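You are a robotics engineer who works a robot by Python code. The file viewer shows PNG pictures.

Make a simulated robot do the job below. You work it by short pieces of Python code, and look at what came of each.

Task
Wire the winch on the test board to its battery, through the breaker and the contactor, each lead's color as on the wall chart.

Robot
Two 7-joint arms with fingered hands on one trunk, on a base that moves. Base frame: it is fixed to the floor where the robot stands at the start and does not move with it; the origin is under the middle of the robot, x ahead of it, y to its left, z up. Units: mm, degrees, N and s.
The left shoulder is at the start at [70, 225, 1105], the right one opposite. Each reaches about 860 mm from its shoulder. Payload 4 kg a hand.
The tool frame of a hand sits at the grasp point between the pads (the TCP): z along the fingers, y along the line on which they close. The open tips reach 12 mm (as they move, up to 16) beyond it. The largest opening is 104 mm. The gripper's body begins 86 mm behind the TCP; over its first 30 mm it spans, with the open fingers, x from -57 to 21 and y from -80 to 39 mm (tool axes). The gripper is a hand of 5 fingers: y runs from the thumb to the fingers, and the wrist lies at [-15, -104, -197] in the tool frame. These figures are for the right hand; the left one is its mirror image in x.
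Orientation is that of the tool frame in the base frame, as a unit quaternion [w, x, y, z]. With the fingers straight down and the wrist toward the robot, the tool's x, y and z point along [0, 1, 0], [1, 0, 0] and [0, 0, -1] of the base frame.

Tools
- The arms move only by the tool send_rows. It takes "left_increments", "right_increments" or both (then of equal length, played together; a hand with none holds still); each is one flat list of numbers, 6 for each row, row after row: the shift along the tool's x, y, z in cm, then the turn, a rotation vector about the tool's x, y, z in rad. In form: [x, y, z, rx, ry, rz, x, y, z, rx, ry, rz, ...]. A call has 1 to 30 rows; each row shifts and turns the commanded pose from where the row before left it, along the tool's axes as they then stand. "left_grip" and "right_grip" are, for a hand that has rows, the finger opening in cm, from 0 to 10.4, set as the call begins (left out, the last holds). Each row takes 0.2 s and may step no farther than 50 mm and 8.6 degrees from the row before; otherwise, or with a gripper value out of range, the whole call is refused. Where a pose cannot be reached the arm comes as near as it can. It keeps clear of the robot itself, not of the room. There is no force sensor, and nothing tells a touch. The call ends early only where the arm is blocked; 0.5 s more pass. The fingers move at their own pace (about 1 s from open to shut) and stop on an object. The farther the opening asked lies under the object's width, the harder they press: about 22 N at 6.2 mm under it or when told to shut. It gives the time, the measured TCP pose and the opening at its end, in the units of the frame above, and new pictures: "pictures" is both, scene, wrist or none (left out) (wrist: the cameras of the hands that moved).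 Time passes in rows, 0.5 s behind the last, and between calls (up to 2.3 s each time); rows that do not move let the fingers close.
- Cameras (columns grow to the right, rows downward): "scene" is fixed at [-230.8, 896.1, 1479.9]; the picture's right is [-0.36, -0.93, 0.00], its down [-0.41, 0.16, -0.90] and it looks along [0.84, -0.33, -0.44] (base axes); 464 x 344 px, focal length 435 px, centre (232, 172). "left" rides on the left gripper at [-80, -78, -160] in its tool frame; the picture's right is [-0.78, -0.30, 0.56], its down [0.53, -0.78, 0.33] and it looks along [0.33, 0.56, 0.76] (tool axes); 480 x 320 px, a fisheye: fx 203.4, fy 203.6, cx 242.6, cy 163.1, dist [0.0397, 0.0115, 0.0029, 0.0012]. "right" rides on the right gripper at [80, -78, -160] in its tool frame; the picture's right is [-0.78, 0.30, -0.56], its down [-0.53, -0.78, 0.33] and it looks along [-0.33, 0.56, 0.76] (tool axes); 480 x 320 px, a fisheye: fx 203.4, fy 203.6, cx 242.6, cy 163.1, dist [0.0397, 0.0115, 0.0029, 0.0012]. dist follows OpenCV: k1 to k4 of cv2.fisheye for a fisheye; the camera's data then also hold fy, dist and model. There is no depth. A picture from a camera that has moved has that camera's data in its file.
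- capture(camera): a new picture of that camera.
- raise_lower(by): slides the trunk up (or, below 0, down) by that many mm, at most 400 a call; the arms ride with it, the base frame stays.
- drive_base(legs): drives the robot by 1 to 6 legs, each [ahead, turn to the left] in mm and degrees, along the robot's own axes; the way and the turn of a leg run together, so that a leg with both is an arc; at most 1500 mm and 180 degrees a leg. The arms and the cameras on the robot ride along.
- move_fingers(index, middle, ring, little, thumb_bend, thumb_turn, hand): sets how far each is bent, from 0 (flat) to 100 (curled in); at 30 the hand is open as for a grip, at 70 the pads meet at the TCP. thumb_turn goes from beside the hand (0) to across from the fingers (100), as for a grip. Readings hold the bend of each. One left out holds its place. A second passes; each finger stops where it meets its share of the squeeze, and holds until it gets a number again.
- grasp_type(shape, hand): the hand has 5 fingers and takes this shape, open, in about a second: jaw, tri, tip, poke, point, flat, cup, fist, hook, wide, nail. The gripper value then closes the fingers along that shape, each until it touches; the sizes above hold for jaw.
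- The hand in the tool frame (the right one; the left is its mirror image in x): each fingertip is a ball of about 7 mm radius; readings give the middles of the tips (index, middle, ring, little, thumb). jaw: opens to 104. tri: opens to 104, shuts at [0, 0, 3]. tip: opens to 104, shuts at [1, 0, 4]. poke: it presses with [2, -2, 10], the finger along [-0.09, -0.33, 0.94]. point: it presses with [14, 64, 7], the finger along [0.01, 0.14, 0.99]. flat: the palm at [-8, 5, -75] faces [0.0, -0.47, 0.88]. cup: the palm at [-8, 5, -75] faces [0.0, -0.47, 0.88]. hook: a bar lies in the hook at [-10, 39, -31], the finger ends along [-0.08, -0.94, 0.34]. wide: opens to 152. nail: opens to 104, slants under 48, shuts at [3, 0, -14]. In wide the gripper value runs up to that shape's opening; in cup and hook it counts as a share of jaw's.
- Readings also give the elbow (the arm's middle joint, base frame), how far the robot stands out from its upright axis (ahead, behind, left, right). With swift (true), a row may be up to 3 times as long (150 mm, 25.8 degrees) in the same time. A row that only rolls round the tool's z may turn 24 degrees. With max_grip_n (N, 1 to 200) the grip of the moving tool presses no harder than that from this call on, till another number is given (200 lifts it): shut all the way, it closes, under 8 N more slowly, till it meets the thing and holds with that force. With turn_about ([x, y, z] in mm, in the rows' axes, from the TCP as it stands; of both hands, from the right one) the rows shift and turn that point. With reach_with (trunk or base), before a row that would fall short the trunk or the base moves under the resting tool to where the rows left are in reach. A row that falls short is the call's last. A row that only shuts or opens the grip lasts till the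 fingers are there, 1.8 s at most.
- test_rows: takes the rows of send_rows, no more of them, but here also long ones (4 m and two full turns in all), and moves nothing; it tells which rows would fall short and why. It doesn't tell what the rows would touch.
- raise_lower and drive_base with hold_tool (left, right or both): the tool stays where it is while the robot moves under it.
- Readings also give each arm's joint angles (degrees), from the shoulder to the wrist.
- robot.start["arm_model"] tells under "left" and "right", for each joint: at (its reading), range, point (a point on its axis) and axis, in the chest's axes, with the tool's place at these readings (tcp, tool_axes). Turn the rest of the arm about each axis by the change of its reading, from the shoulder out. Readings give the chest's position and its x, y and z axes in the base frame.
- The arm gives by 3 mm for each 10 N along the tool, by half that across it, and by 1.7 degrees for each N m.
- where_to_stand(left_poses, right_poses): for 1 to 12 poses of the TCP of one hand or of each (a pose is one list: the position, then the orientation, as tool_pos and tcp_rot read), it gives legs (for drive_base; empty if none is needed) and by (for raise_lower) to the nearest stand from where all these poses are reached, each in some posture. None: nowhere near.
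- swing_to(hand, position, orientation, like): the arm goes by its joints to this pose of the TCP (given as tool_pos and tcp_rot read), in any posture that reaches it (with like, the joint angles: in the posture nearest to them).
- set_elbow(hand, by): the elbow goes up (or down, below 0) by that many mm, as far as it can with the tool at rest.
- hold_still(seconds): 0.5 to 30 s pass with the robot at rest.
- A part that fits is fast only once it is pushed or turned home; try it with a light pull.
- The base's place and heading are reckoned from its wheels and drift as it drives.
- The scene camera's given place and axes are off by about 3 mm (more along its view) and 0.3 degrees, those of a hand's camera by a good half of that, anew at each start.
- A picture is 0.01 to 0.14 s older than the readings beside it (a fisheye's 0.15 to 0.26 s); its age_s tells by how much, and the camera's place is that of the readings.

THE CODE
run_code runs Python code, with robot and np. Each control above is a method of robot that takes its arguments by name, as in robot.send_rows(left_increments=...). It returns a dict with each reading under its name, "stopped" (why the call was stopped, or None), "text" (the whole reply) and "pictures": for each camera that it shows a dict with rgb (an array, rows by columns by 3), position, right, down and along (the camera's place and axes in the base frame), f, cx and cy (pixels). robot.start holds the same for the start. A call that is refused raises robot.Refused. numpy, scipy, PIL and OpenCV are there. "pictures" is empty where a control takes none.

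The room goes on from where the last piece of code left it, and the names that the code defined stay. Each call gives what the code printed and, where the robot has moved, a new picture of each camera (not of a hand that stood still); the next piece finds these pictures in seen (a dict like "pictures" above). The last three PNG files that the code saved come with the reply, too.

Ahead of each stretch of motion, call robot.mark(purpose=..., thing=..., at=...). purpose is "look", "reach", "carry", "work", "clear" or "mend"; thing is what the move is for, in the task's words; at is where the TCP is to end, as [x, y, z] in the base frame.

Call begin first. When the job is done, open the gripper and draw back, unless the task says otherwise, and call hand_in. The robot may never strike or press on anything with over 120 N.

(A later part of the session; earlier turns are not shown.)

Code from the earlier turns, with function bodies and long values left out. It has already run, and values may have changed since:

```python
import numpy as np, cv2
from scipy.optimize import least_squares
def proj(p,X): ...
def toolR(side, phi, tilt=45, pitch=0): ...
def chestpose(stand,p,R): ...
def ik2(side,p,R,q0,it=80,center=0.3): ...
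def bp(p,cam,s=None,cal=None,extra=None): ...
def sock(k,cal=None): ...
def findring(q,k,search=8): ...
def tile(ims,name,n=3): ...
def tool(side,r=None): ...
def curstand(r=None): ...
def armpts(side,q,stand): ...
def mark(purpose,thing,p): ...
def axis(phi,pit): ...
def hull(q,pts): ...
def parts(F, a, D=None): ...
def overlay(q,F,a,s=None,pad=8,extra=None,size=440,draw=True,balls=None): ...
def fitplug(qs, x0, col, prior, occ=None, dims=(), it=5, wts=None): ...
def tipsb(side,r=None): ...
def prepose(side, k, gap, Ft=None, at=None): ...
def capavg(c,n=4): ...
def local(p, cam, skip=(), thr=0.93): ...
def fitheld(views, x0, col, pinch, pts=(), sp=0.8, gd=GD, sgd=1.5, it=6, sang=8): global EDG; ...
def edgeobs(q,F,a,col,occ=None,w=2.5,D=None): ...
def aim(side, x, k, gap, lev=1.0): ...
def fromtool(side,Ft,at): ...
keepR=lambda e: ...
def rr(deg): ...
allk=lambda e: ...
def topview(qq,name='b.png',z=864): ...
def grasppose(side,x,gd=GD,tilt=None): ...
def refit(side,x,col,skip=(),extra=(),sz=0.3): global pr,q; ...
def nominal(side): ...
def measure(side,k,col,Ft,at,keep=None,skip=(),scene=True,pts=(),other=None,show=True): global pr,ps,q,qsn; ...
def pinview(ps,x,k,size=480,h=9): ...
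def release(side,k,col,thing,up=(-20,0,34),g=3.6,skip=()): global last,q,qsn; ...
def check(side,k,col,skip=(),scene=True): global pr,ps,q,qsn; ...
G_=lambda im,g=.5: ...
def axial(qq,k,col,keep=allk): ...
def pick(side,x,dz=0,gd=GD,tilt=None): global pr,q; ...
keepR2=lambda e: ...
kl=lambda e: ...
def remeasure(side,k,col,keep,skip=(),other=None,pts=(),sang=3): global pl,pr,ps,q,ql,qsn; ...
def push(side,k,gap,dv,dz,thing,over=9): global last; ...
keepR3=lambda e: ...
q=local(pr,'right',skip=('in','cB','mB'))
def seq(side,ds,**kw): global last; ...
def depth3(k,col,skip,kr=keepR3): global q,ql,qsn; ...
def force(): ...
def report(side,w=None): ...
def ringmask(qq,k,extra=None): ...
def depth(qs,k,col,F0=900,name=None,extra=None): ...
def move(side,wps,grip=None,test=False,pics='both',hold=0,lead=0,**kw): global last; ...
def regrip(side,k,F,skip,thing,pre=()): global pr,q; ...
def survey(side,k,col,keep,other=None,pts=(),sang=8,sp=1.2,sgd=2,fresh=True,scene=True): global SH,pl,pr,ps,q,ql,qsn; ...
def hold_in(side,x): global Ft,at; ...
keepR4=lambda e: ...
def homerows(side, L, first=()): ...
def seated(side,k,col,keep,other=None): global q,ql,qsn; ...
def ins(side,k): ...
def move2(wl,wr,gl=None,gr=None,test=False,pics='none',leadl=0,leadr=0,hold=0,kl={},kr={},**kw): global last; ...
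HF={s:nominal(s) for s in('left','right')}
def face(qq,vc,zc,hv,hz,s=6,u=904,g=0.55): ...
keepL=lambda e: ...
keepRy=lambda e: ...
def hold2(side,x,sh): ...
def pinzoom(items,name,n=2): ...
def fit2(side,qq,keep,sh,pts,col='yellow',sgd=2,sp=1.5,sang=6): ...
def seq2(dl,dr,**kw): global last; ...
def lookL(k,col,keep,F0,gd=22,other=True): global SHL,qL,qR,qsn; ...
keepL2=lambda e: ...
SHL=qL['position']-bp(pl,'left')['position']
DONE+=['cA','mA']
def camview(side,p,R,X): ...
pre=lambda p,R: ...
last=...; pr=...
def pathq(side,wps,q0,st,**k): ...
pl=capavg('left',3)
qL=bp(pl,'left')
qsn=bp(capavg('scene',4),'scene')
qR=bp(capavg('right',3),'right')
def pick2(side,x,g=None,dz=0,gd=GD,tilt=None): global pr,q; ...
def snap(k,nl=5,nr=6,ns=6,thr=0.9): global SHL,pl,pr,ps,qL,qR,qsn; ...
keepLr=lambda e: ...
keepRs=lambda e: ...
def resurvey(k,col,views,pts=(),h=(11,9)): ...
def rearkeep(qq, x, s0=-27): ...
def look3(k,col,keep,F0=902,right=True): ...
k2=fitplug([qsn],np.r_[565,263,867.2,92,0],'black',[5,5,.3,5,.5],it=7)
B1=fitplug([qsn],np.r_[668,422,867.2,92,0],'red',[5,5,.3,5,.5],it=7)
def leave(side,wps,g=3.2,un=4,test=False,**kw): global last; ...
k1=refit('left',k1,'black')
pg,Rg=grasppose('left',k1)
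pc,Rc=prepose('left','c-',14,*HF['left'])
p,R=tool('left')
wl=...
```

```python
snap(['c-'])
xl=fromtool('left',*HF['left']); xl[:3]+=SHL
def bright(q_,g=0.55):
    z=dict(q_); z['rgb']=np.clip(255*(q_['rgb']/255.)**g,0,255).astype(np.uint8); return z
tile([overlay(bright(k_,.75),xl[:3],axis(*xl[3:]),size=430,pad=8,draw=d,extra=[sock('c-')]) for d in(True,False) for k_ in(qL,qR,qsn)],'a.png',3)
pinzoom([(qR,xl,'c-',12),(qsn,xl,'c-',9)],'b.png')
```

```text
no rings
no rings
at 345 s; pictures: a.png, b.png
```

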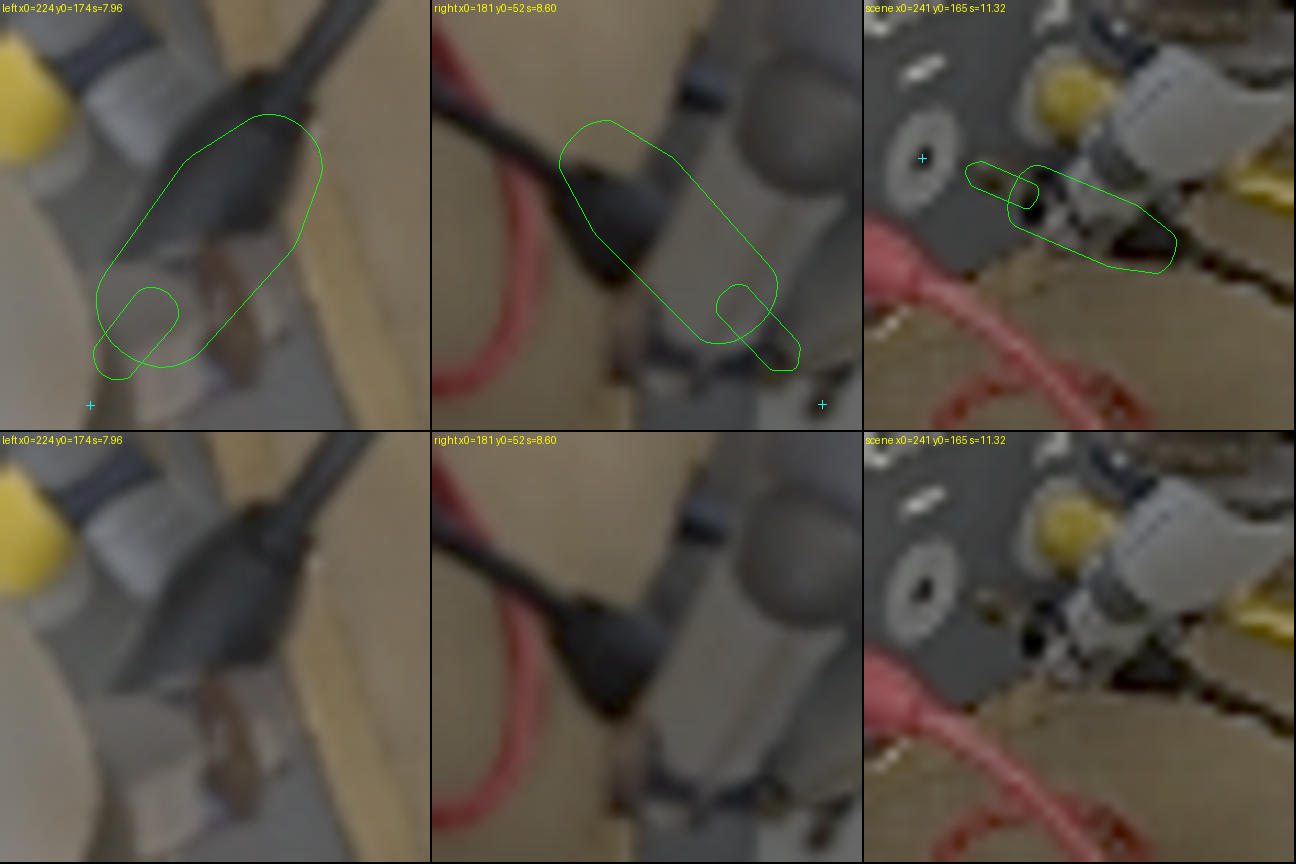

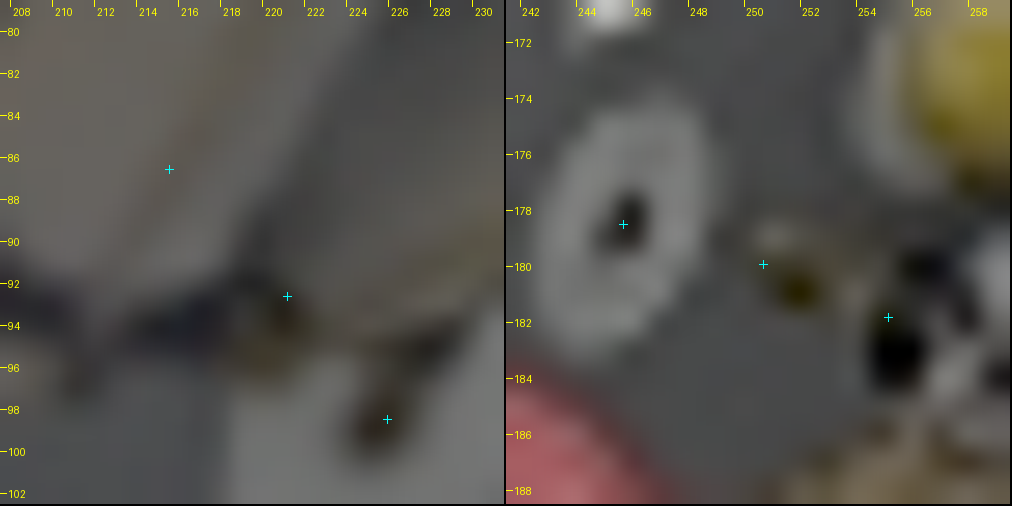

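```python
COL={'cB':'blue','mB':'blue','cA':'yellow','mA':'yellow','in':'red','out':'red','c+':'red','c-':'black','bat+':'red','bat-':'black'}
def localp(p,cam,ks,pts=(),keeps={}):
    e=np.zeros(6); sig=np.array([1.2,1.2,1.2,.12,.12,.12]); a=axis(0,0)
    for it in range(4):
        q_=bp(p,cam,extra=e); E={}
        for k in ks:
            ed=edgeobs(q_,sock(k)-[0,0,.2],a,COL[k],None,w=2.5)
            m=ringmask(q_,k,keeps.get(k))(ed) if COL[k] in('red','black') else (keeps[k](ed) if k in keeps else np.ones(len(ed),bool))
            E[k]=ed[m]
        def f(y):
            q2=bp(p,cam,extra=y[:6]); r=[y[:6]/sig,y[6:]/0.2]
            for j,k in enumerate(ks):
                eq=hull(q2,parts(sock(k)-[0,0,.2],a)[0])[1]; r.append(((E[k]@eq[:,:2].T+eq[:,2]).max(1)-y[6+j])/0.7)
            for X,uv,sg in pts: r.append((proj(q2,X)-np.array(uv))/sg)
            return np.concatenate(r)
        R=least_squares(f,np.r_[e,np.zeros(len(ks))],loss='soft_l1'); e=R.x[:6]
    q_=bp(p,cam,extra=e); print(cam,'shift',(q_['position']-bp(p,cam)['position']).round(2),e[3:].round(2),[len(E[k]) for k in ks],R.x[6:].round(2))
    return q_
qL=localp(pl,'left',['c+','mB','mA']); SHL=qL['position']-bp(pl,'left')['position']
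qR=localp(pr,'right',['cA','cB','mB'],pts=[(sock('c-'),(225.5,99.0),0.4)])
xp=fromtool('left',*HF['left']); xp[:3]+=SHL+[0,-4,0]
keepLk=lambda e:(e[:,1]<201)&~((e[:,0]<246)&(e[:,1]>197))
x1=fitheld([(qL,keepLk,1),(qR,rearkeep(qR,xp),0.7)],xp,'black',xp[:3]-22*axis(*xp[3:]),sp=3,gd=22,sgd=3,sang=8,it=9,pts=[(qR,16.7,(220.2,94.8),0.8),(qsn,16.7,(251.4,179.7),0.4),(qsn,0,(255.9,181.7),0.5)])
print(x1[:3]+20*axis(*x1[3:])-sock('c-'))
tile([overlay(bright(k_,.75),x1[:3],axis(*x1[3:]),size=430,pad=8,extra=[sock('c-')]) for k_ in(qL,qR,qsn)]+[overlay(k_,sock(s_),axis(0,0),size=430,pad=8) for k_,s_ in((qL,'c+'),(qR,'cA'),(qR,'cB'))],'a.png',3)
```

```text
left shift [ 2.9  -1.68 -1.13] [ 0.04 -0.01  0.02] [30, 63, 57] [ 0.08 -0.05 -0.21]
right shift [ 1.86  0.5  -0.53] [-0.07 -0.03 -0.06] [79, 79, 86] [-0.01  0.01  0.04]
F [870.3  83.2 913.5] yaw,pitch [ 3.8 -0.1] tip [890.2  84.5 913.4] +- [0.4 0.8 0.7] gd 20.6 off [-0.   0.3 -0.1] bias [-0.1  -0.06] n [51, 32] res [0.82, 0.29, 0.29, 0.79, 0.28]
[-13.752152    -3.45383595   0.18364493]
at 345 s; pictures: a.png
```

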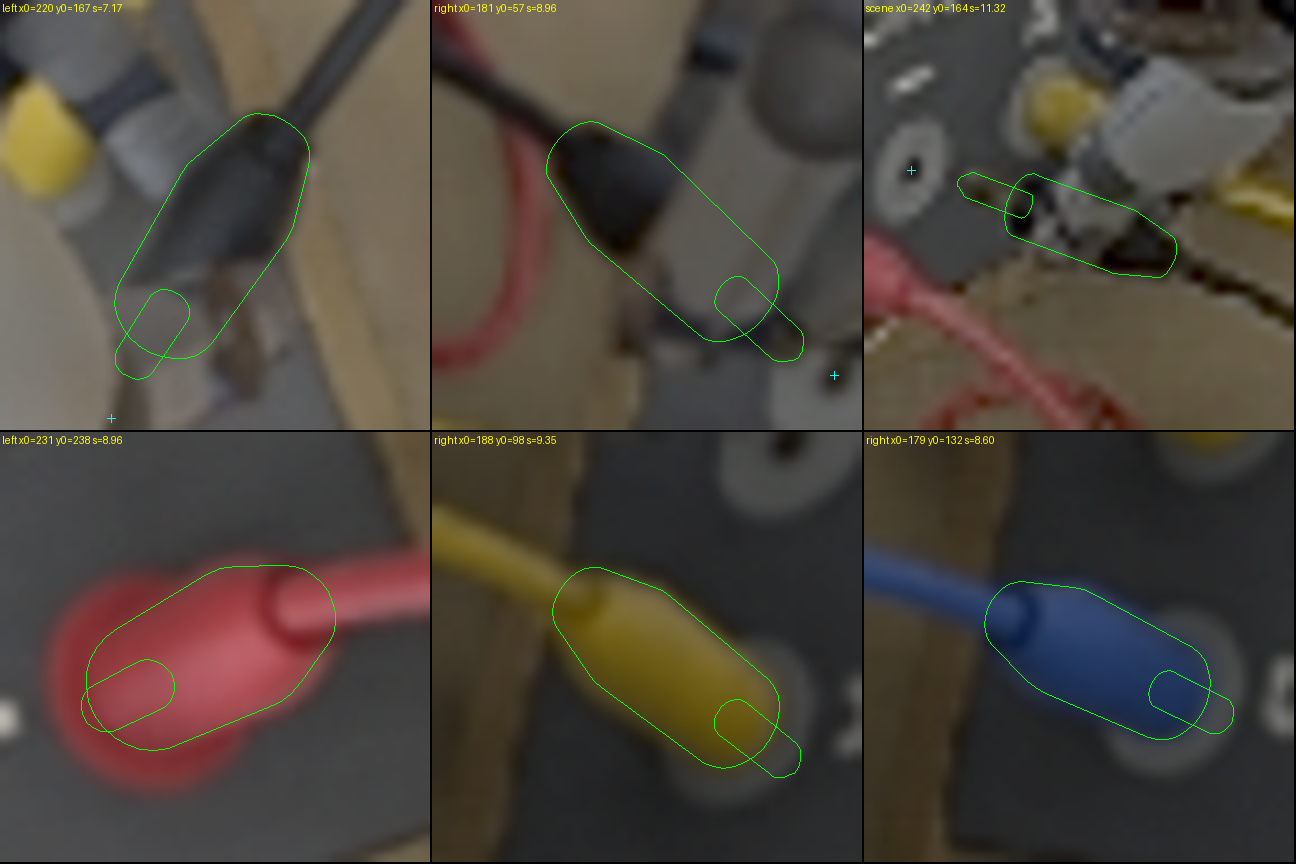

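```python
hold2('left',x1,SHL); tl=aim('left',x1,'c-',3.5,0.7); print(tl[0]-tool('left')[0])
move('left',[tl],vmax=7,wmax=3,nmin=3,hold=1,pics='none')
```

```text
[10.33244355  5.53150525 -0.24410601]
left t 346.1 stop None p [856.   89.2 918.5] open 12.9 q [  88.   43. -128.   96.    6.  -15.   40.] elbow [ 662.  421. 1282.] chest z 1302.3
 err [ 0.54 -1.71 -0.46] [-0.22  0.19 -0.03]
 tips tool [-1.  12.9  2.7] [ -1.  -11.6   2.2] board [856.6  76.3 915.8] [856.6 100.8 916.1]
 push (u,v) from trunk lean ~N [-0.  1.]
at 346 s; pictures: scene, left
```

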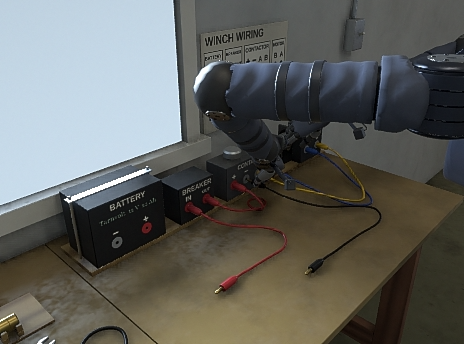

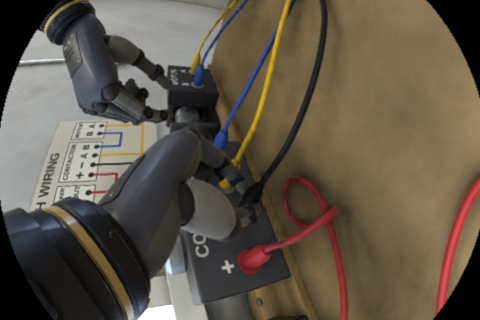

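```python
pl=capavg('left',5); pr=capavg('right',6); qsn=bp(capavg('scene',8),'scene')
qL=localp(pl,'left',['c+','mB','mA']); SHL=qL['position']-bp(pl,'left')['position']
qR=localp(pr,'right',['cA','cB','mB'])
xp=fromtool('left',*HF['left']); x1=resurvey('c-','black',[(qL,keepLk,1),(qR,rearkeep(qR,xp),0.7)])
```

```text
left shift [ 3.42 -2.31 -1.05] [0.05 0.   0.05] [38, 63, 56] [ 0.07 -0.06 -0.3 ]
right shift [ 2.07  0.44 -0.52] [-0.02 -0.03 -0.08] [79, 79, 86] [-0.02  0.02  0.04]
predicted [-2.4 -2.3 -0.5]
F [880.8  87.5 911.6] yaw,pitch [ 0.9 -0.7] tip [900.8  87.8 911.3] +- [0.4 1.3 1.2] gd 21.2 off [-0.   2.2 -1.1] bias [-0.02 -0.21] n [52, 26] res [0.5, 0.29]
fitted [-3.2 -0.2 -1.9]
at 346 s; pictures: a.png, b.png
```

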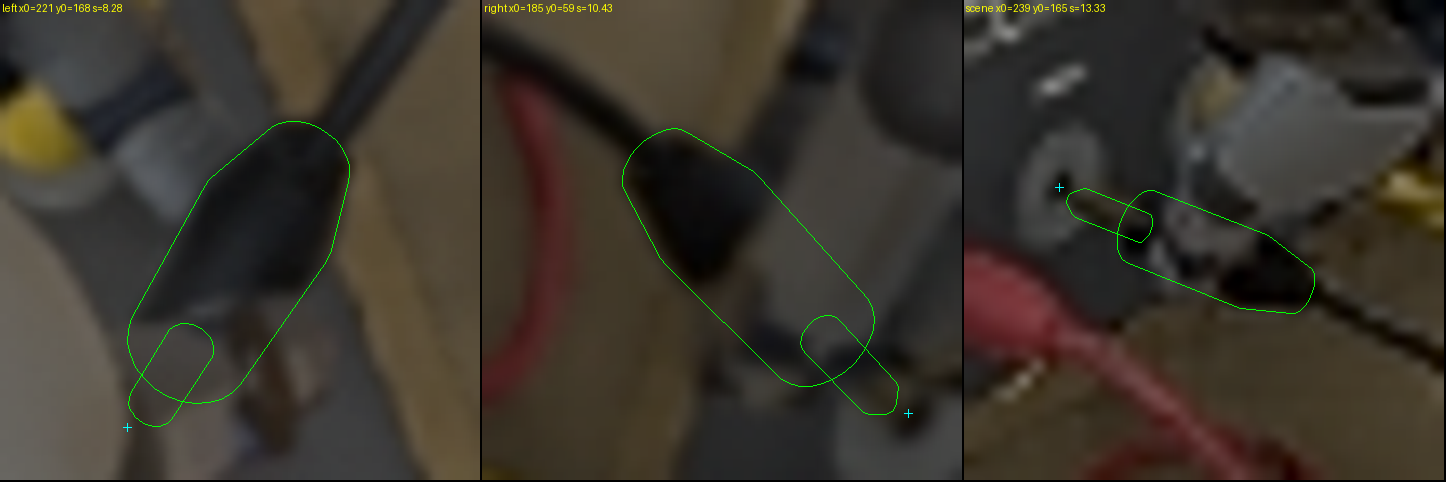

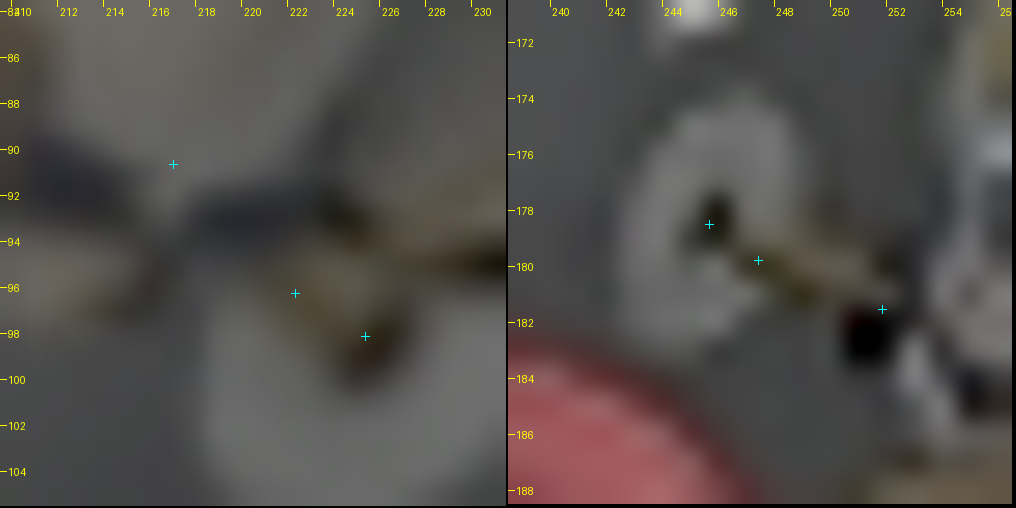

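```python
x1=fitheld([(qL,keepLk,1),(qR,rearkeep(qR,x1),0.7)],x1,'black',x1[:3]-21*axis(*x1[3:]),sp=3,gd=21,sgd=3,sang=8,it=7,pts=[(qR,16.7,(222.9,95.9),0.5),(qsn,16.7,(247.5,179.5),0.35),(qsn,9,(249.4,180.3),0.35)])
e=x1[:3]+20*axis(*x1[3:])-sock('c-'); print(e)
c=np.array([0,-e[1],-e[2]])
if np.linalg.norm(c)<3:
    mark('work','black lead plug into contactor -',tool('left')[0]+[23,0,0]+c)
    seq('left',[c*.8+[.5,0,0],c+[3,0,0],c+[6,.2,0],c+[9,.8,0],c+[12,1.6,0],c+[12,1.6,0]],pictures='none')
    pl=capavg('left',3); qL=bp(pl,'left'); qR=localp(capavg('right',4),'right',['cA','cB','mB']); qsn=bp(capavg('scene',5),'scene')
    F=sock('c-')-[12,0,0]
    tile([overlay(bright(kk,.8),F,axis(0,0),size=400,pad=9,draw=d,extra=[sock('c-')]) for d in(True,False) for kk in(qL,qR,qsn)],'a.png',3)
```

```text
F [880.9  87.8 912.1] yaw,pitch [1.3 0.1] tip [900.8  88.2 912.1] +- [0.3 0.6 0.6] gd 21.1 off [-0.   0.1  0.2] bias [-0.02 -0.17] n [51, 30] res [0.47, 0.33, 0.21, 0.42, 0.3]
[-3.15189461  0.22099829 -1.13487099]
left t 347.7 stop None p [867.1  90.6 919.7] open 13.0 q [  89.   42. -128.   94.    7.  -13.   40.] elbow [ 666.  417. 1286.] chest z 1302.3
 tips tool [-1.  12.9  2.7] [ -1.  -11.6   2.2] board [867.7  77.7 917. ] [867.7 102.2 917.2]
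 push (u,v) from trunk lean ~N [3. 2.]
right shift [ 0.29 -0.72 -1.62] [ 0.01  0.02 -0.18] [79, 79, 86] [-0.02  0.03  0.03]
at 348 s; pictures: scene, left, a.png
```

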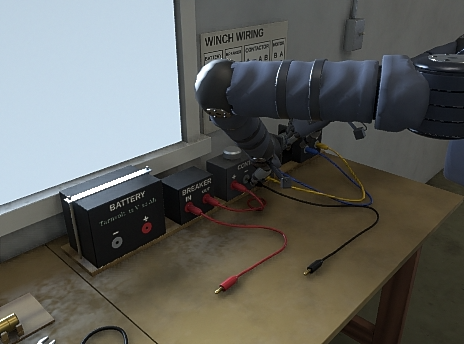

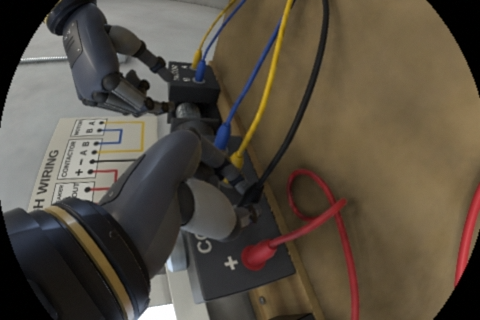

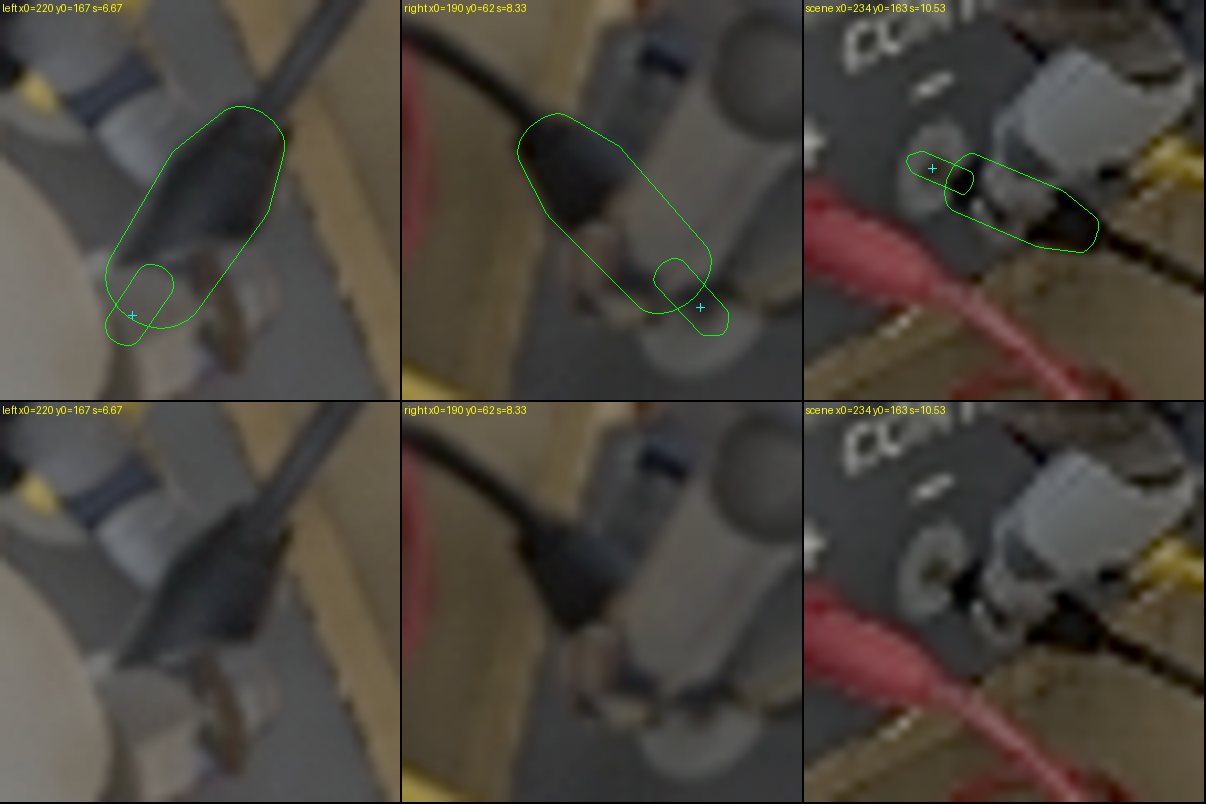

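```python
seq('left',homerows('left',22)+[0,-.5,.5],pictures='none')
def view3(k,F=904,regs=['cA','cB','mB']):
    global qL,qR,qsn,pl,pr
    pl=capavg('left',3); qL=bp(pl,'left'); pr=capavg('right',4); qR=localp(pr,'right',regs) if regs else bp(pr,'right'); qsn=bp(capavg('scene',5),'scene')
    F=sock(k)+[F-904,0,0]
    tile([overlay(bright(kk,.8),F,axis(0,0),size=400,pad=9,draw=d,extra=[sock(k)]) for d in(True,False) for kk in(qL,qR,qsn)],'a.png',3)
view3('c-')
```

```text
left t 350.4 stop None p [881.4  92.9 919.8] open 13.5 q [  89.   41. -129.   90.    8.   -9.   40.] elbow [ 664.  407. 1287.] chest z 1302.0
 tips tool [-0.3 14.6  2.6] [ -1.3 -10.5   2.2] board [882.4  78.2 917.6] [881.8 103.4 917.2]
 push (u,v) from trunk lean ~N [15.  4.]
right shift [ 1.36  0.   -0.41] [-0.02 -0.03 -0.1 ] [79, 79, 84] [-0.04  0.01  0.02]
at 350 s; pictures: scene, left, a.png
```

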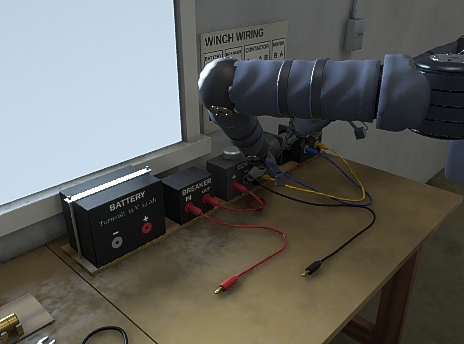

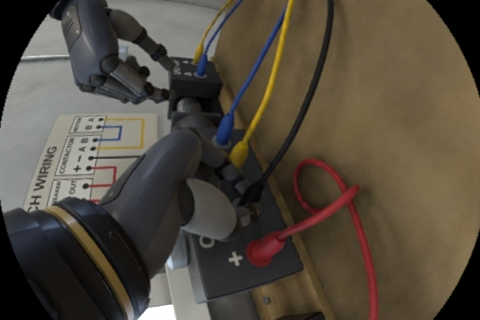

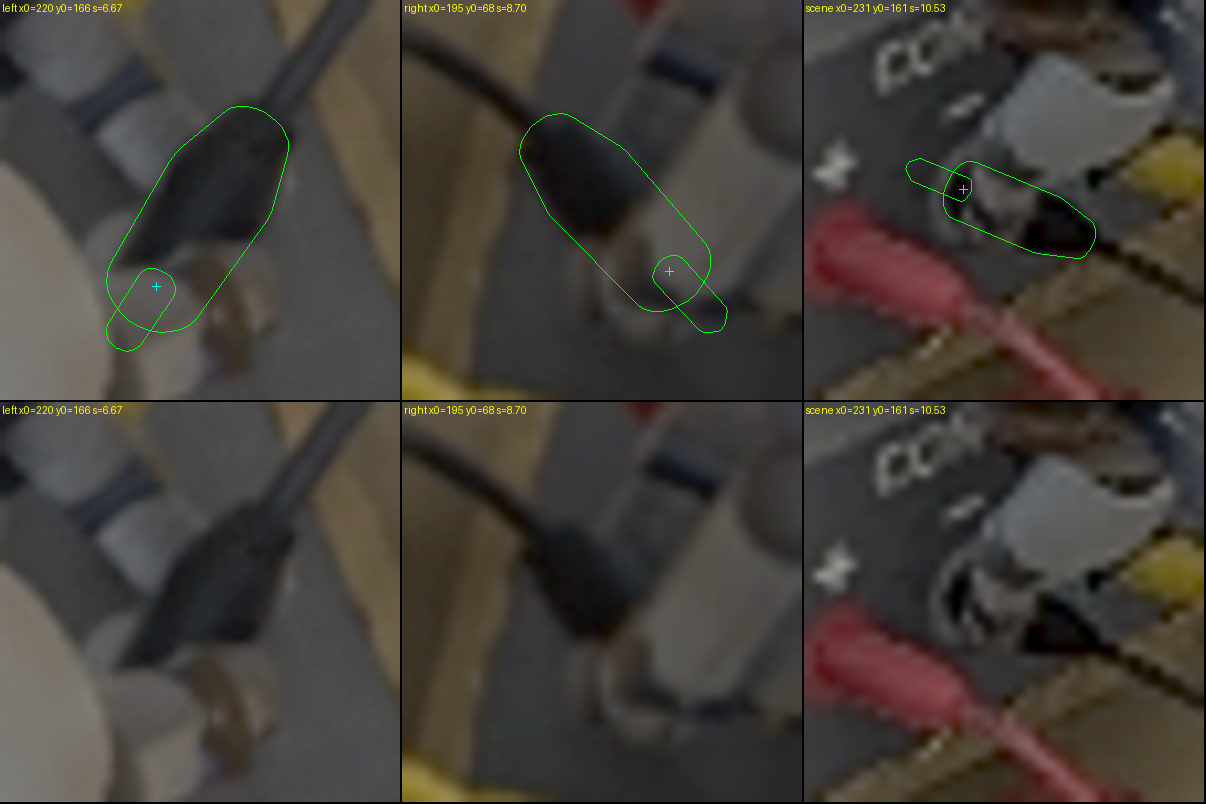

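```python
seq('left',[[2.5,.5,-.5],[3,.5,0],[-3.5,-1.5,.3],[-10,-3.2,.5],[-14.5,-4.4,.5],[-14.5,-4.4,.5]],pictures='none')
view3('c-')
B1=fitplug([qsn],B1,'red',[5,5,.3,5,.5],it=7); k2=fitplug([qsn],k2+[0,4,0,0,0],'black',[8,8,.3,8,.5],it=9)
topview(qsn)
st=curstand(); print(st)
pg,Rg=grasppose('left',B1); qq=np.array(last['left_joint angles'])
for nm,(p,R) in [('mid',(np.array([760,260,990.]),toolR('left',40,35))),('hover',(pg+[0,0,28],Rg)),('B1',(pg,Rg)),('mid',(np.array([760,420,950.]),toolR('left',40,38))),('bat+',ins('left','bat+')),('k2',grasppose('left',k2)),('bat-',ins('left','bat-'))]:
    qq,e,m=ik2('left',*chestpose(st,p,R),qq,center=0.1); print(nm,qq.round(),round(e,1),round(m),[a.round() for a in armpts('left',qq,st)[1:]])
```

```text
left t 351.8 stop None p [880.   92.8 919.6] open 13.2 q [  88.   41. -128.   92.    8.  -12.   39.] elbow [ 665.  411. 1285.] chest z 1302.3
 tips tool [-2.9 12.4  4.2] [  0.7 -11.5   2.1] board [880.   80.4 914.6] [881.8 104.3 918.2]
 push (u,v) from trunk lean ~N [-6. -1.]
right shift [1.57 0.39 0.77] [-0.01 -0.06 -0.1 ] [78, 79, 84] [-0.02  0.    0.05]
fit [668.23 418.74 867.2   92.98   0.25  -0.06] n [57] rms [0.09]
fit [569.44 255.58 867.21  89.54  -0.05   0.01] n [51] rms [0.13]
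(np.float64(233.99383968291895), np.float64(87.03888062292167), np.float64(-15.812247517470048), np.float64(1302.3))
mid [  69.   75. -100.  133.   12.  -61.   39.] 0.0 11 [array([ 542.,  559., 1262.]), array([ 616.,  275., 1160.]), array([ 589.,  219., 1075.])]
hover [ 41.  71. -90. 128.   6. -98.  80.] 0.0 16 [array([ 524.,  557., 1208.]), array([ 571.,  284., 1066.]), array([600., 232., 979.])]
B1 [ 31.  69. -82. 124.   2. -96.  79.] 0.0 19 [array([ 515.,  553., 1184.]), array([ 571.,  284., 1038.]), array([600., 232., 951.])]
mid [ 33.  96. -78. 123. -10. -32.  51.] 0.0 21 [array([ 449.,  603., 1316.]), array([ 609.,  429., 1115.]), array([ 586.,  376., 1027.])]
bat+ [ 36.  78. -63.  77. -36.  33.  50.] 0.0 67 [array([ 505.,  575., 1237.]), array([ 774.,  532., 1087.]), array([ 720.,  504., 1002.])]
k2 [ -15.   21.  -44.  127.  -47. -107.   37.] 0.0 8 [array([328., 403., 996.]), array([ 465.,  127., 1038.]), array([491.,  74., 951.])]
bat- [ 10.  70. -22.  62. -50.  51.  48.] 0.0 60 [array([ 484.,  570., 1190.]), array([ 774.,  613., 1087.]), array([ 720.,  584., 1002.])]
at 352 s; pictures: scene, a.png, b.png
```

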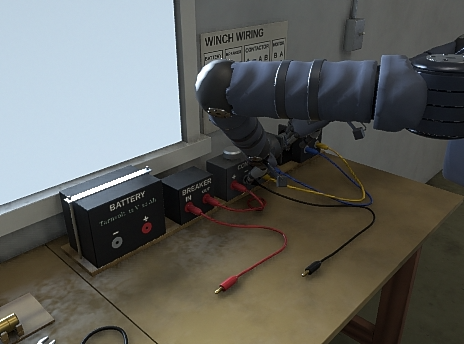

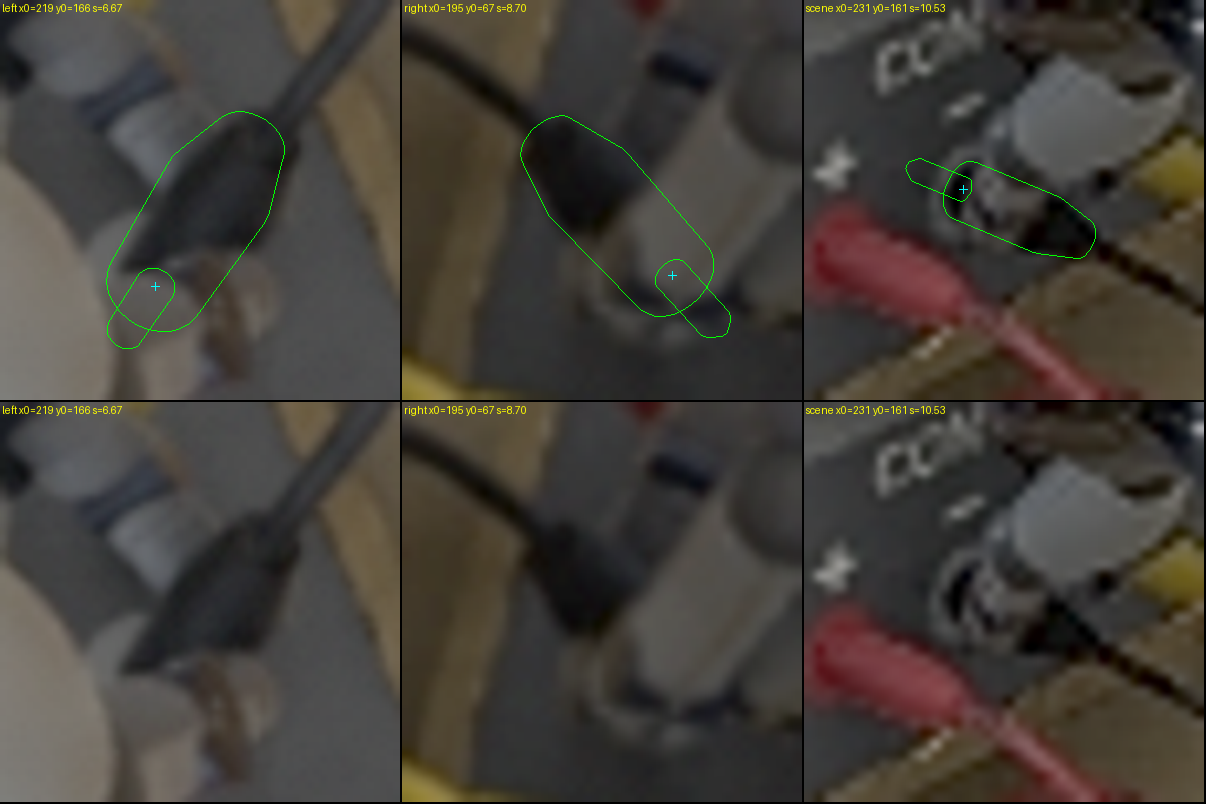

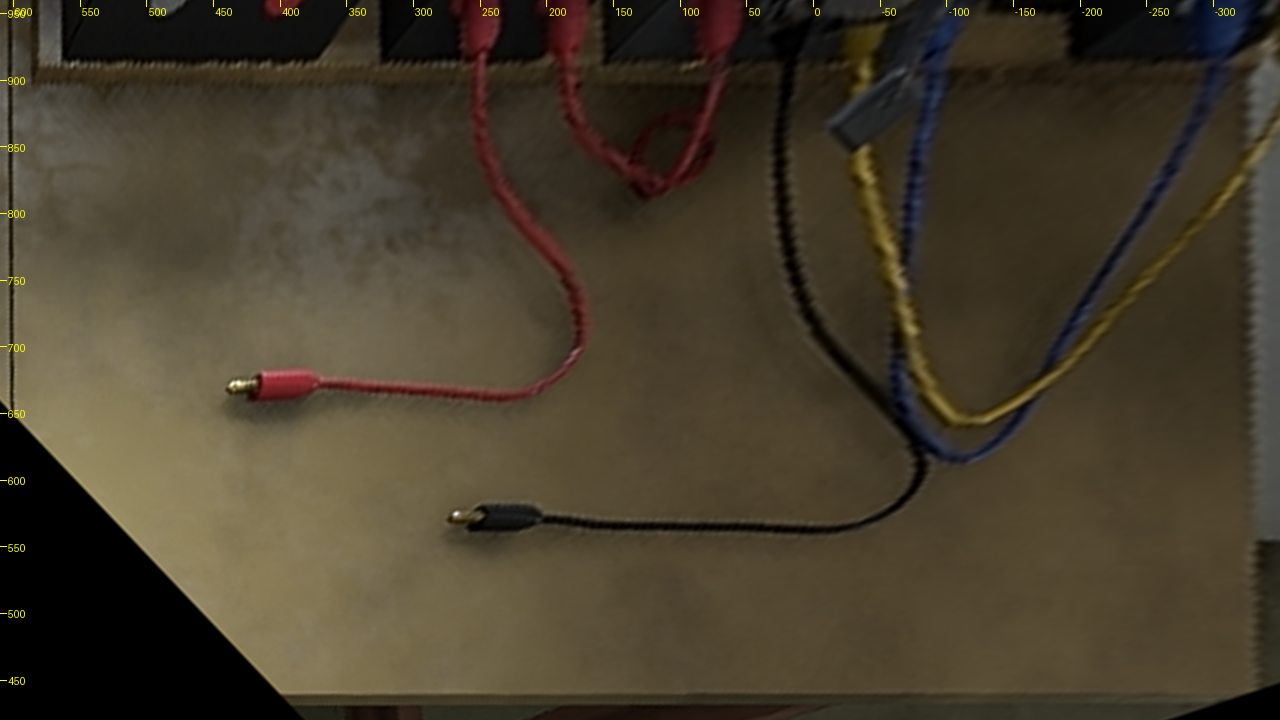

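```python
DONE.append('c-')
pg,Rg=grasppose('left',B1)
wl=[(np.array([785,230,992.]),toolR('left',35,35)),(pg+[12,-18,66],toolR('left',83,37)),(pg+[0,0,28],Rg)]
if leave('left',wl,test=True,wmax=8.3) is False: pass
res=[]
for u in(810,830,845):
 for v in(200,230,255):
  for z in(980,1000,1020):
   for ph in(-30,-15,0,15):
    for t in(30,40,50):
        p=np.array([u,v,z],float); R=toolR('right',ph,t)
        c=[camview('right',p,R,sock(k)-[d,0,0]) for k in('bat+','bat-') for d in(-12,30)]
        if all(((k[2]<218) or (k[3]<112 and k[2]<330)) and k[3]>25 for k in c): res.append((c[1][1],c[1][4],u,v,z,ph,t,[(int(k[2]),int(k[3])) for k in c],c[0][0]))
res.sort(key=lambda r:r[0])
for r in res[:10]:
    qq,e,m=ik2('right',*chestpose(st,np.array(r[2:5],float),toolR('right',r[5],r[6])),np.array(last['right_joint angles'])); print(r,round(e),round(m),armpts('right',qq,st)[1].round())
```

```text
20 every row is in reach
every row is in reach
left fingertips at the last pose, as now bent (base frame): [[456.0, 645.0, 896.0], [456.0, 612.0, 952.0], [451.0, 619.0, 968.0], [446.0, 624.0, 978.0], [434.0, 635.0, 899.0]]
(309, 44, 845, 255, 980, -30, 30, [(233, 84), (218, 71), (236, 47), (223, 32)], array([ 677.,  262., 1079.])) 94 0 [ 540.  -81. 1182.]
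(311, 40, 830, 255, 980, -30, 40, [(237, 82), (226, 68), (243, 45), (234, 29)], array([ 649.,  270., 1051.])) 74 0 [ 528.  -77. 1158.]
(318, 34, 810, 255, 980, -30, 50, [(240, 82), (233, 69), (249, 45), (245, 30)], array([ 620.,  274., 1022.])) 61 0 [ 509.  -72. 1126.]
(319, 44, 830, 255, 980, -30, 30, [(237, 89), (223, 76), (241, 51), (228, 38)], array([ 662.,  262., 1079.])) 69 0 [ 538.  -80. 1177.]
(320, 44, 830, 255, 1000, -30, 40, [(226, 83), (214, 70), (233, 46), (223, 31)], array([ 649.,  270., 1071.])) 68 0 [ 535.  -79. 1170.]
(320, 27, 845, 255, 980, -15, 50, [(237, 97), (233, 80), (249, 66), (246, 49)], array([ 657.,  225., 1022.])) 4 0 [ 521.  -75. 1144.]
(320, 47, 845, 255, 1000, -30, 30, [(223, 87), (207, 75), (227, 50), (213, 36)], array([ 677.,  262., 1099.])) 86 0 [ 545.  -82. 1195.]
(320, 47, 845, 255, 1020, -30, 40, [(211, 80), (198, 66), (220, 43), (209, 27)], array([ 664.,  270., 1091.])) 83 0 [ 543.  -82. 1189.]
(326, 40, 810, 255, 980, -30, 40, [(241, 88), (231, 75), (247, 51), (239, 37)], array([ 629.,  270., 1051.])) 48 0 [ 524.  -76. 1149.]
(326, 39, 810, 255, 1000, -30, 50, [(229, 81), (221, 68), (239, 45), (234, 30)], array([ 620.,  274., 1042.])) 57 0 [ 517.  -74. 1138.]
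at 352 s; pictures: scene
```

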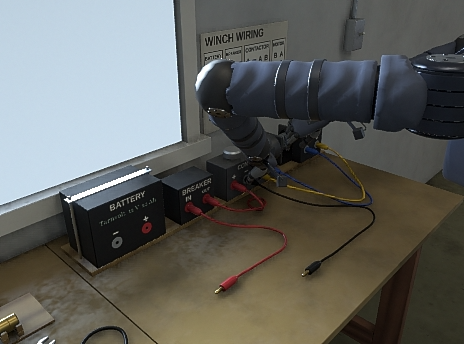

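```python
mark('reach','red lead plug',pg)
leave('left',wl,g=2.9,wmax=8.3)
qsn=bp(capavg('scene',5),'scene'); qR=localp(capavg('right',4),'right',['cA','cB','mB'])
tile([overlay(bright(kk,.8),sock(k_),axis(0,0),size=380,pad=8,extra=[sock(k_)]) for kk in(qR,qsn) for k_ in('c+','c-','cA')],'b.png',3)
B1=refit('left',B1,'red')
res=[]
for u in(815,845):
 for v in(140,170,200,230):
  for z in(980,1005):
   for ph in(-15,0,15):
    for t in(35,45,55):
        p=np.array([u,v,z],float); R=toolR('right',ph,t)
        c=[camview('right',p,R,sock(k)-[d,0,0]) for k in('bat+','bat-') for d in(-12,30)]
        if all(((k[2]<218) or (k[3]<112 and k[2]<330)) and k[3]>25 for k in c): res.append((c[1][1],c[1][4],u,v,z,ph,t,[(int(k[2]),int(k[3])) for k in c],c[0][0]))
res.sort(key=lambda r:r[0]); n=0
for r in res:
    qq,e,m=ik2('right',*chestpose(st,np.array(r[2:5],float),toolR('right',r[5],r[6])),np.array(last['right_joint angles']))
    if e<1 and m>8: print(r,round(m),armpts('right',qq,st)[1].round()); n+=1
    if n>6: break
```

```text
20 every row is in reach
left t 356.0 stop None p [667.8 398.  899.5] open 31.9 q [  66.   69. -120.  129.   10.  -96.   89.] elbow [ 556.  543. 1241.] chest z 1301.8
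 err [-2.19  1.66 -0.2 ] [-0.11  0.09 -0.74]
 tips tool [-0.1 21.2  3.9] [  0.2 -21.9   3.2] board [688.9 401.1 896.3] [645.8 399.3 897.1]
 push (u,v) from trunk lean ~N [-1.  0.]
right shift [ 2.37  0.17 -0.84] [ 0.   -0.02 -0.02] [79, 79, 86] [-0.03  0.01  0.03]
fit [662.35 417.08 867.14  90.69  -4.34  -0.19] n [103] rms [0.09]
(355, 19, 845, 200, 980, -15, 55, [(245, 72), (244, 54), (256, 47), (256, 30)], array([ 654.,  170., 1006.])) 10 [ 515. -130. 1120.]
(362, 25, 845, 200, 980, -15, 45, [(247, 78), (241, 60), (256, 52), (252, 35)], array([ 661.,  169., 1037.])) 10 [ 530. -131. 1144.]
(363, 24, 845, 200, 1005, -15, 55, [(233, 70), (230, 53), (245, 45), (244, 28)], array([ 654.,  170., 1031.])) 11 [ 524. -135. 1134.]
(368, 30, 845, 200, 980, -15, 35, [(249, 83), (240, 67), (256, 57), (249, 41)], array([ 673.,  165., 1065.])) 8 [ 540. -127. 1166.]
(368, 23, 845, 230, 1005, 0, 55, [(227, 109), (225, 91), (239, 87), (239, 70)], array([ 668.,  152., 1031.])) 11 [ 535. -142. 1154.]
(371, 29, 845, 200, 1005, -15, 45, [(234, 78), (228, 61), (244, 52), (240, 36)], array([ 661.,  169., 1062.])) 10 [ 537. -136. 1159.]
(375, 19, 815, 200, 980, -15, 55, [(246, 84), (245, 67), (257, 58), (256, 42)], array([ 624.,  170., 1006.])) 13 [ 506. -141. 1107.]
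at 356 s; pictures: scene, left, b.png, a.png
```

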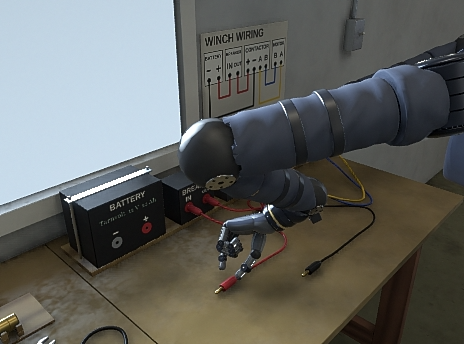

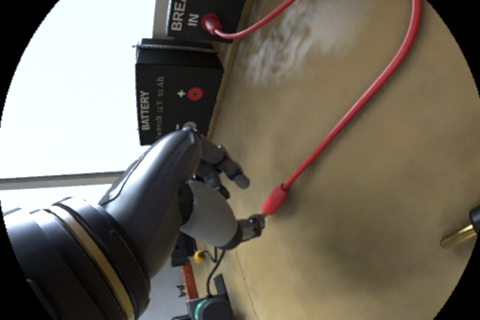

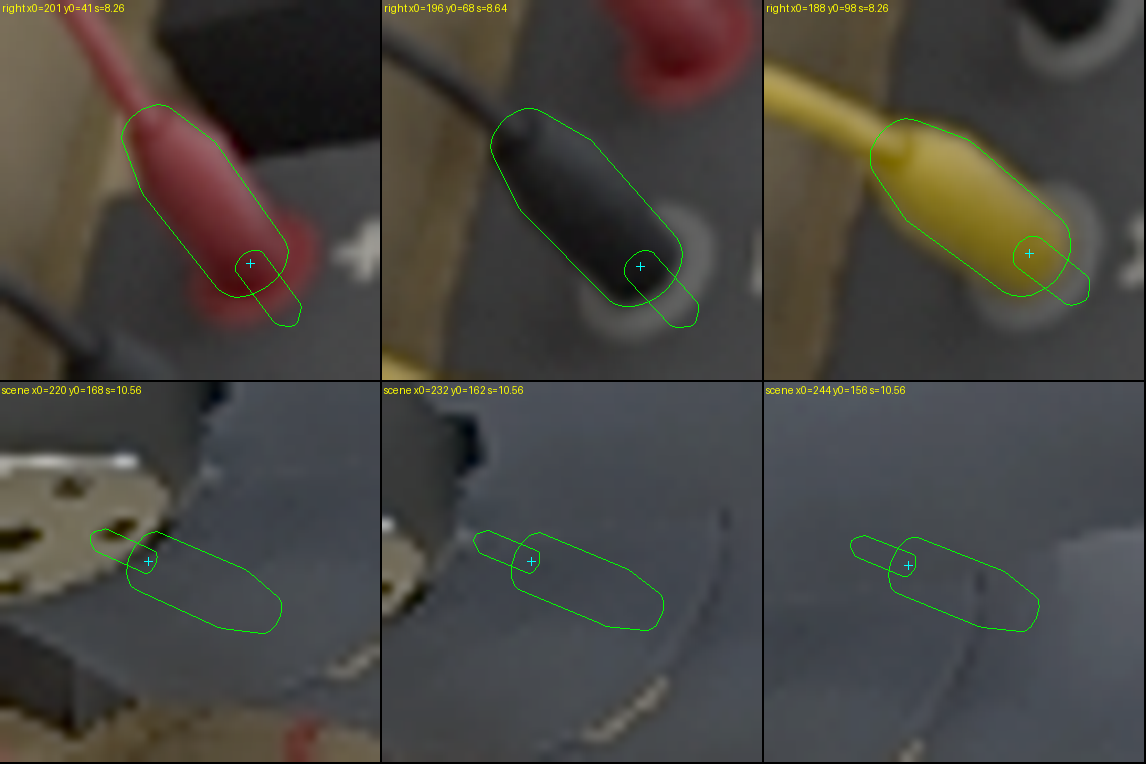

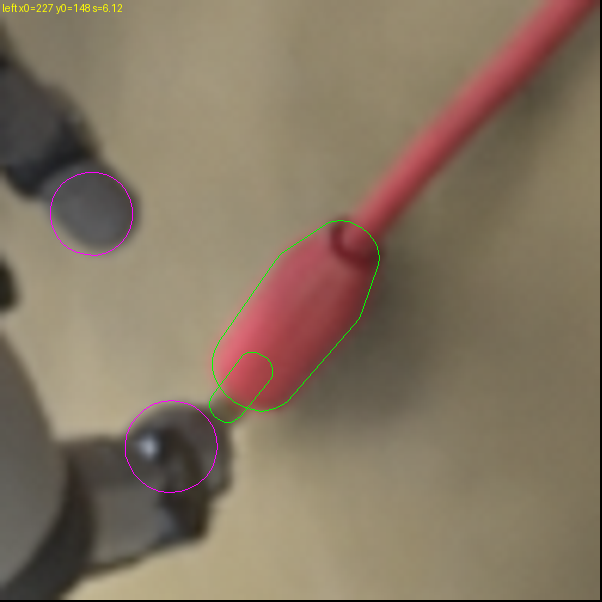

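```python
qL=q; qL2=local(pr,'left',skip=tuple(DONE),thr=0.88)
b=fitplug([qL],B1,'red',[5,5,5,5,6],it=7)
b2=fitplug([qL2,qsn],B1,'red',[5,5,5,5,6],it=7)
tile([overlay(qL,b[:3],axis(*b[3:]),size=500,pad=14),overlay(qL2,b2[:3],axis(*b2[3:]),size=500,pad=14),overlay(qsn,b2[:3],axis(*b2[3:]),size=500,pad=26,balls=tipsb('left'))],'a.png',3)
```

```text
no rings
fit [662.71 417.82 866.54  90.57  -4.61  -0.14] n [101] rms [0.09]
fit [657.77 404.36 875.01  88.72  -6.73  -0.7    0.41] n [104, 25] rms [0.1, 0.91]
at 356 s; pictures: a.png
```

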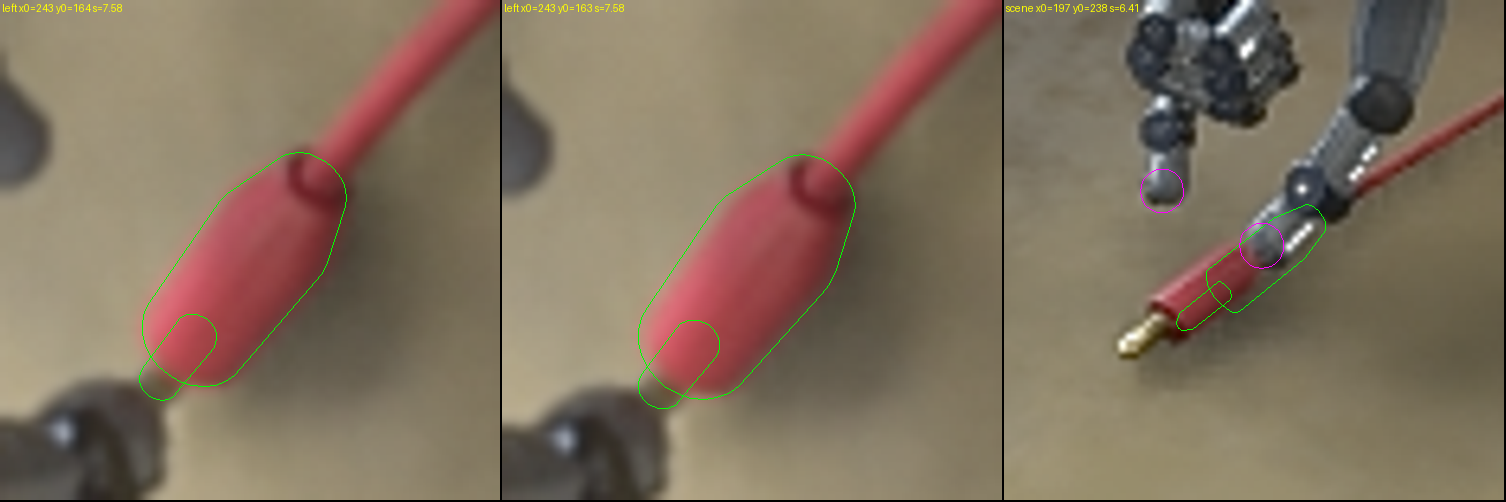

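```python
b=fitheld([(qL,allk,1)],B1,'red',B1[:3]-21*axis(*B1[3:]),sp=8,gd=21,sgd=8,sang=10,it=8,pts=[(qsn,0,(221.7,287.6),0.5),(qsn,16.7,(216.3,291.4),0.4)])
tile([overlay(qL,b[:3],axis(*b[3:]),size=600,pad=14),overlay(qsn,b[:3],axis(*b[3:]),size=600,pad=8,balls=tipsb('left'))],'a.png',2)
for k_ in('bat+',): print(findring(qL,k_))
```

```text
F [664.2 421.8 864.1] yaw,pitch [90.9 -4. ] tip [663.9 441.8 862.7] +- [0.7 1.9 1.1] gd 25.9 off [ 2.1 -0.2 -2.9] bias [0.] n [99] res [0.23, 3.26, 5.17]
(None, 0, None)
at 356 s; pictures: a.png
```

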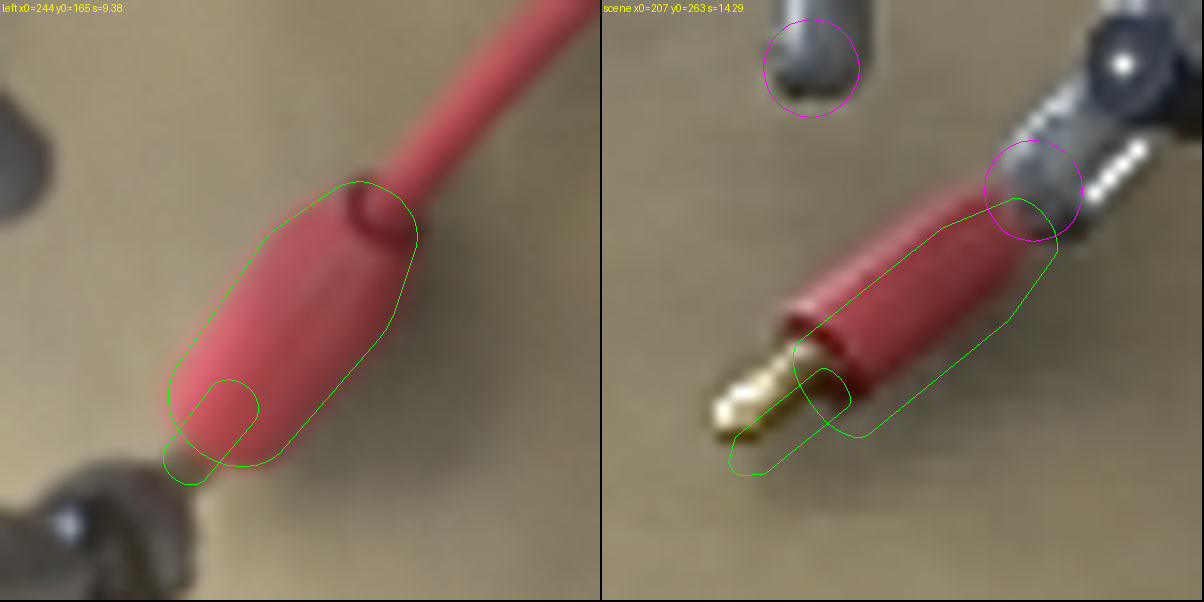

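```python
old=pr; pl=capavg('left',3); print(old.get('age_s'),np.array(old['position']),np.array(pl['position']),np.array(old['along']),np.array(pl['along']),np.abs(old['rgb'].astype(int)-pl['rgb']).mean())
qL=bp(pl,'left'); qsn=bp(capavg('scene',5),'scene')
b=fitplug([qL],np.r_[B1[:3],92,0],'red',[5,5,.3,5,2],it=7)
tile([overlay(qL,b[:3],axis(*b[3:]),size=500,pad=25,balls=tipsb('left')),overlay(qsn,b[:3],axis(*b[3:]),size=500,pad=16,balls=tipsb('left')),overlay(qL,sock('in'),axis(0,0),size=500,pad=10,extra=[sock('in')]),face(qL,440,918,60,40,s=4)],'a.png',2)
```

```text
0.213 [447.3 459.7 980.3] [447.3 459.7 980.3] [ 0.1662  0.897  -0.4094] [ 0.1662  0.897  -0.4094] 1.1787630208333333
fit [662.34 417.11 867.12  90.77  -4.37  -0.18] n [101] rms [0.1]
at 356 s; pictures: a.png
```

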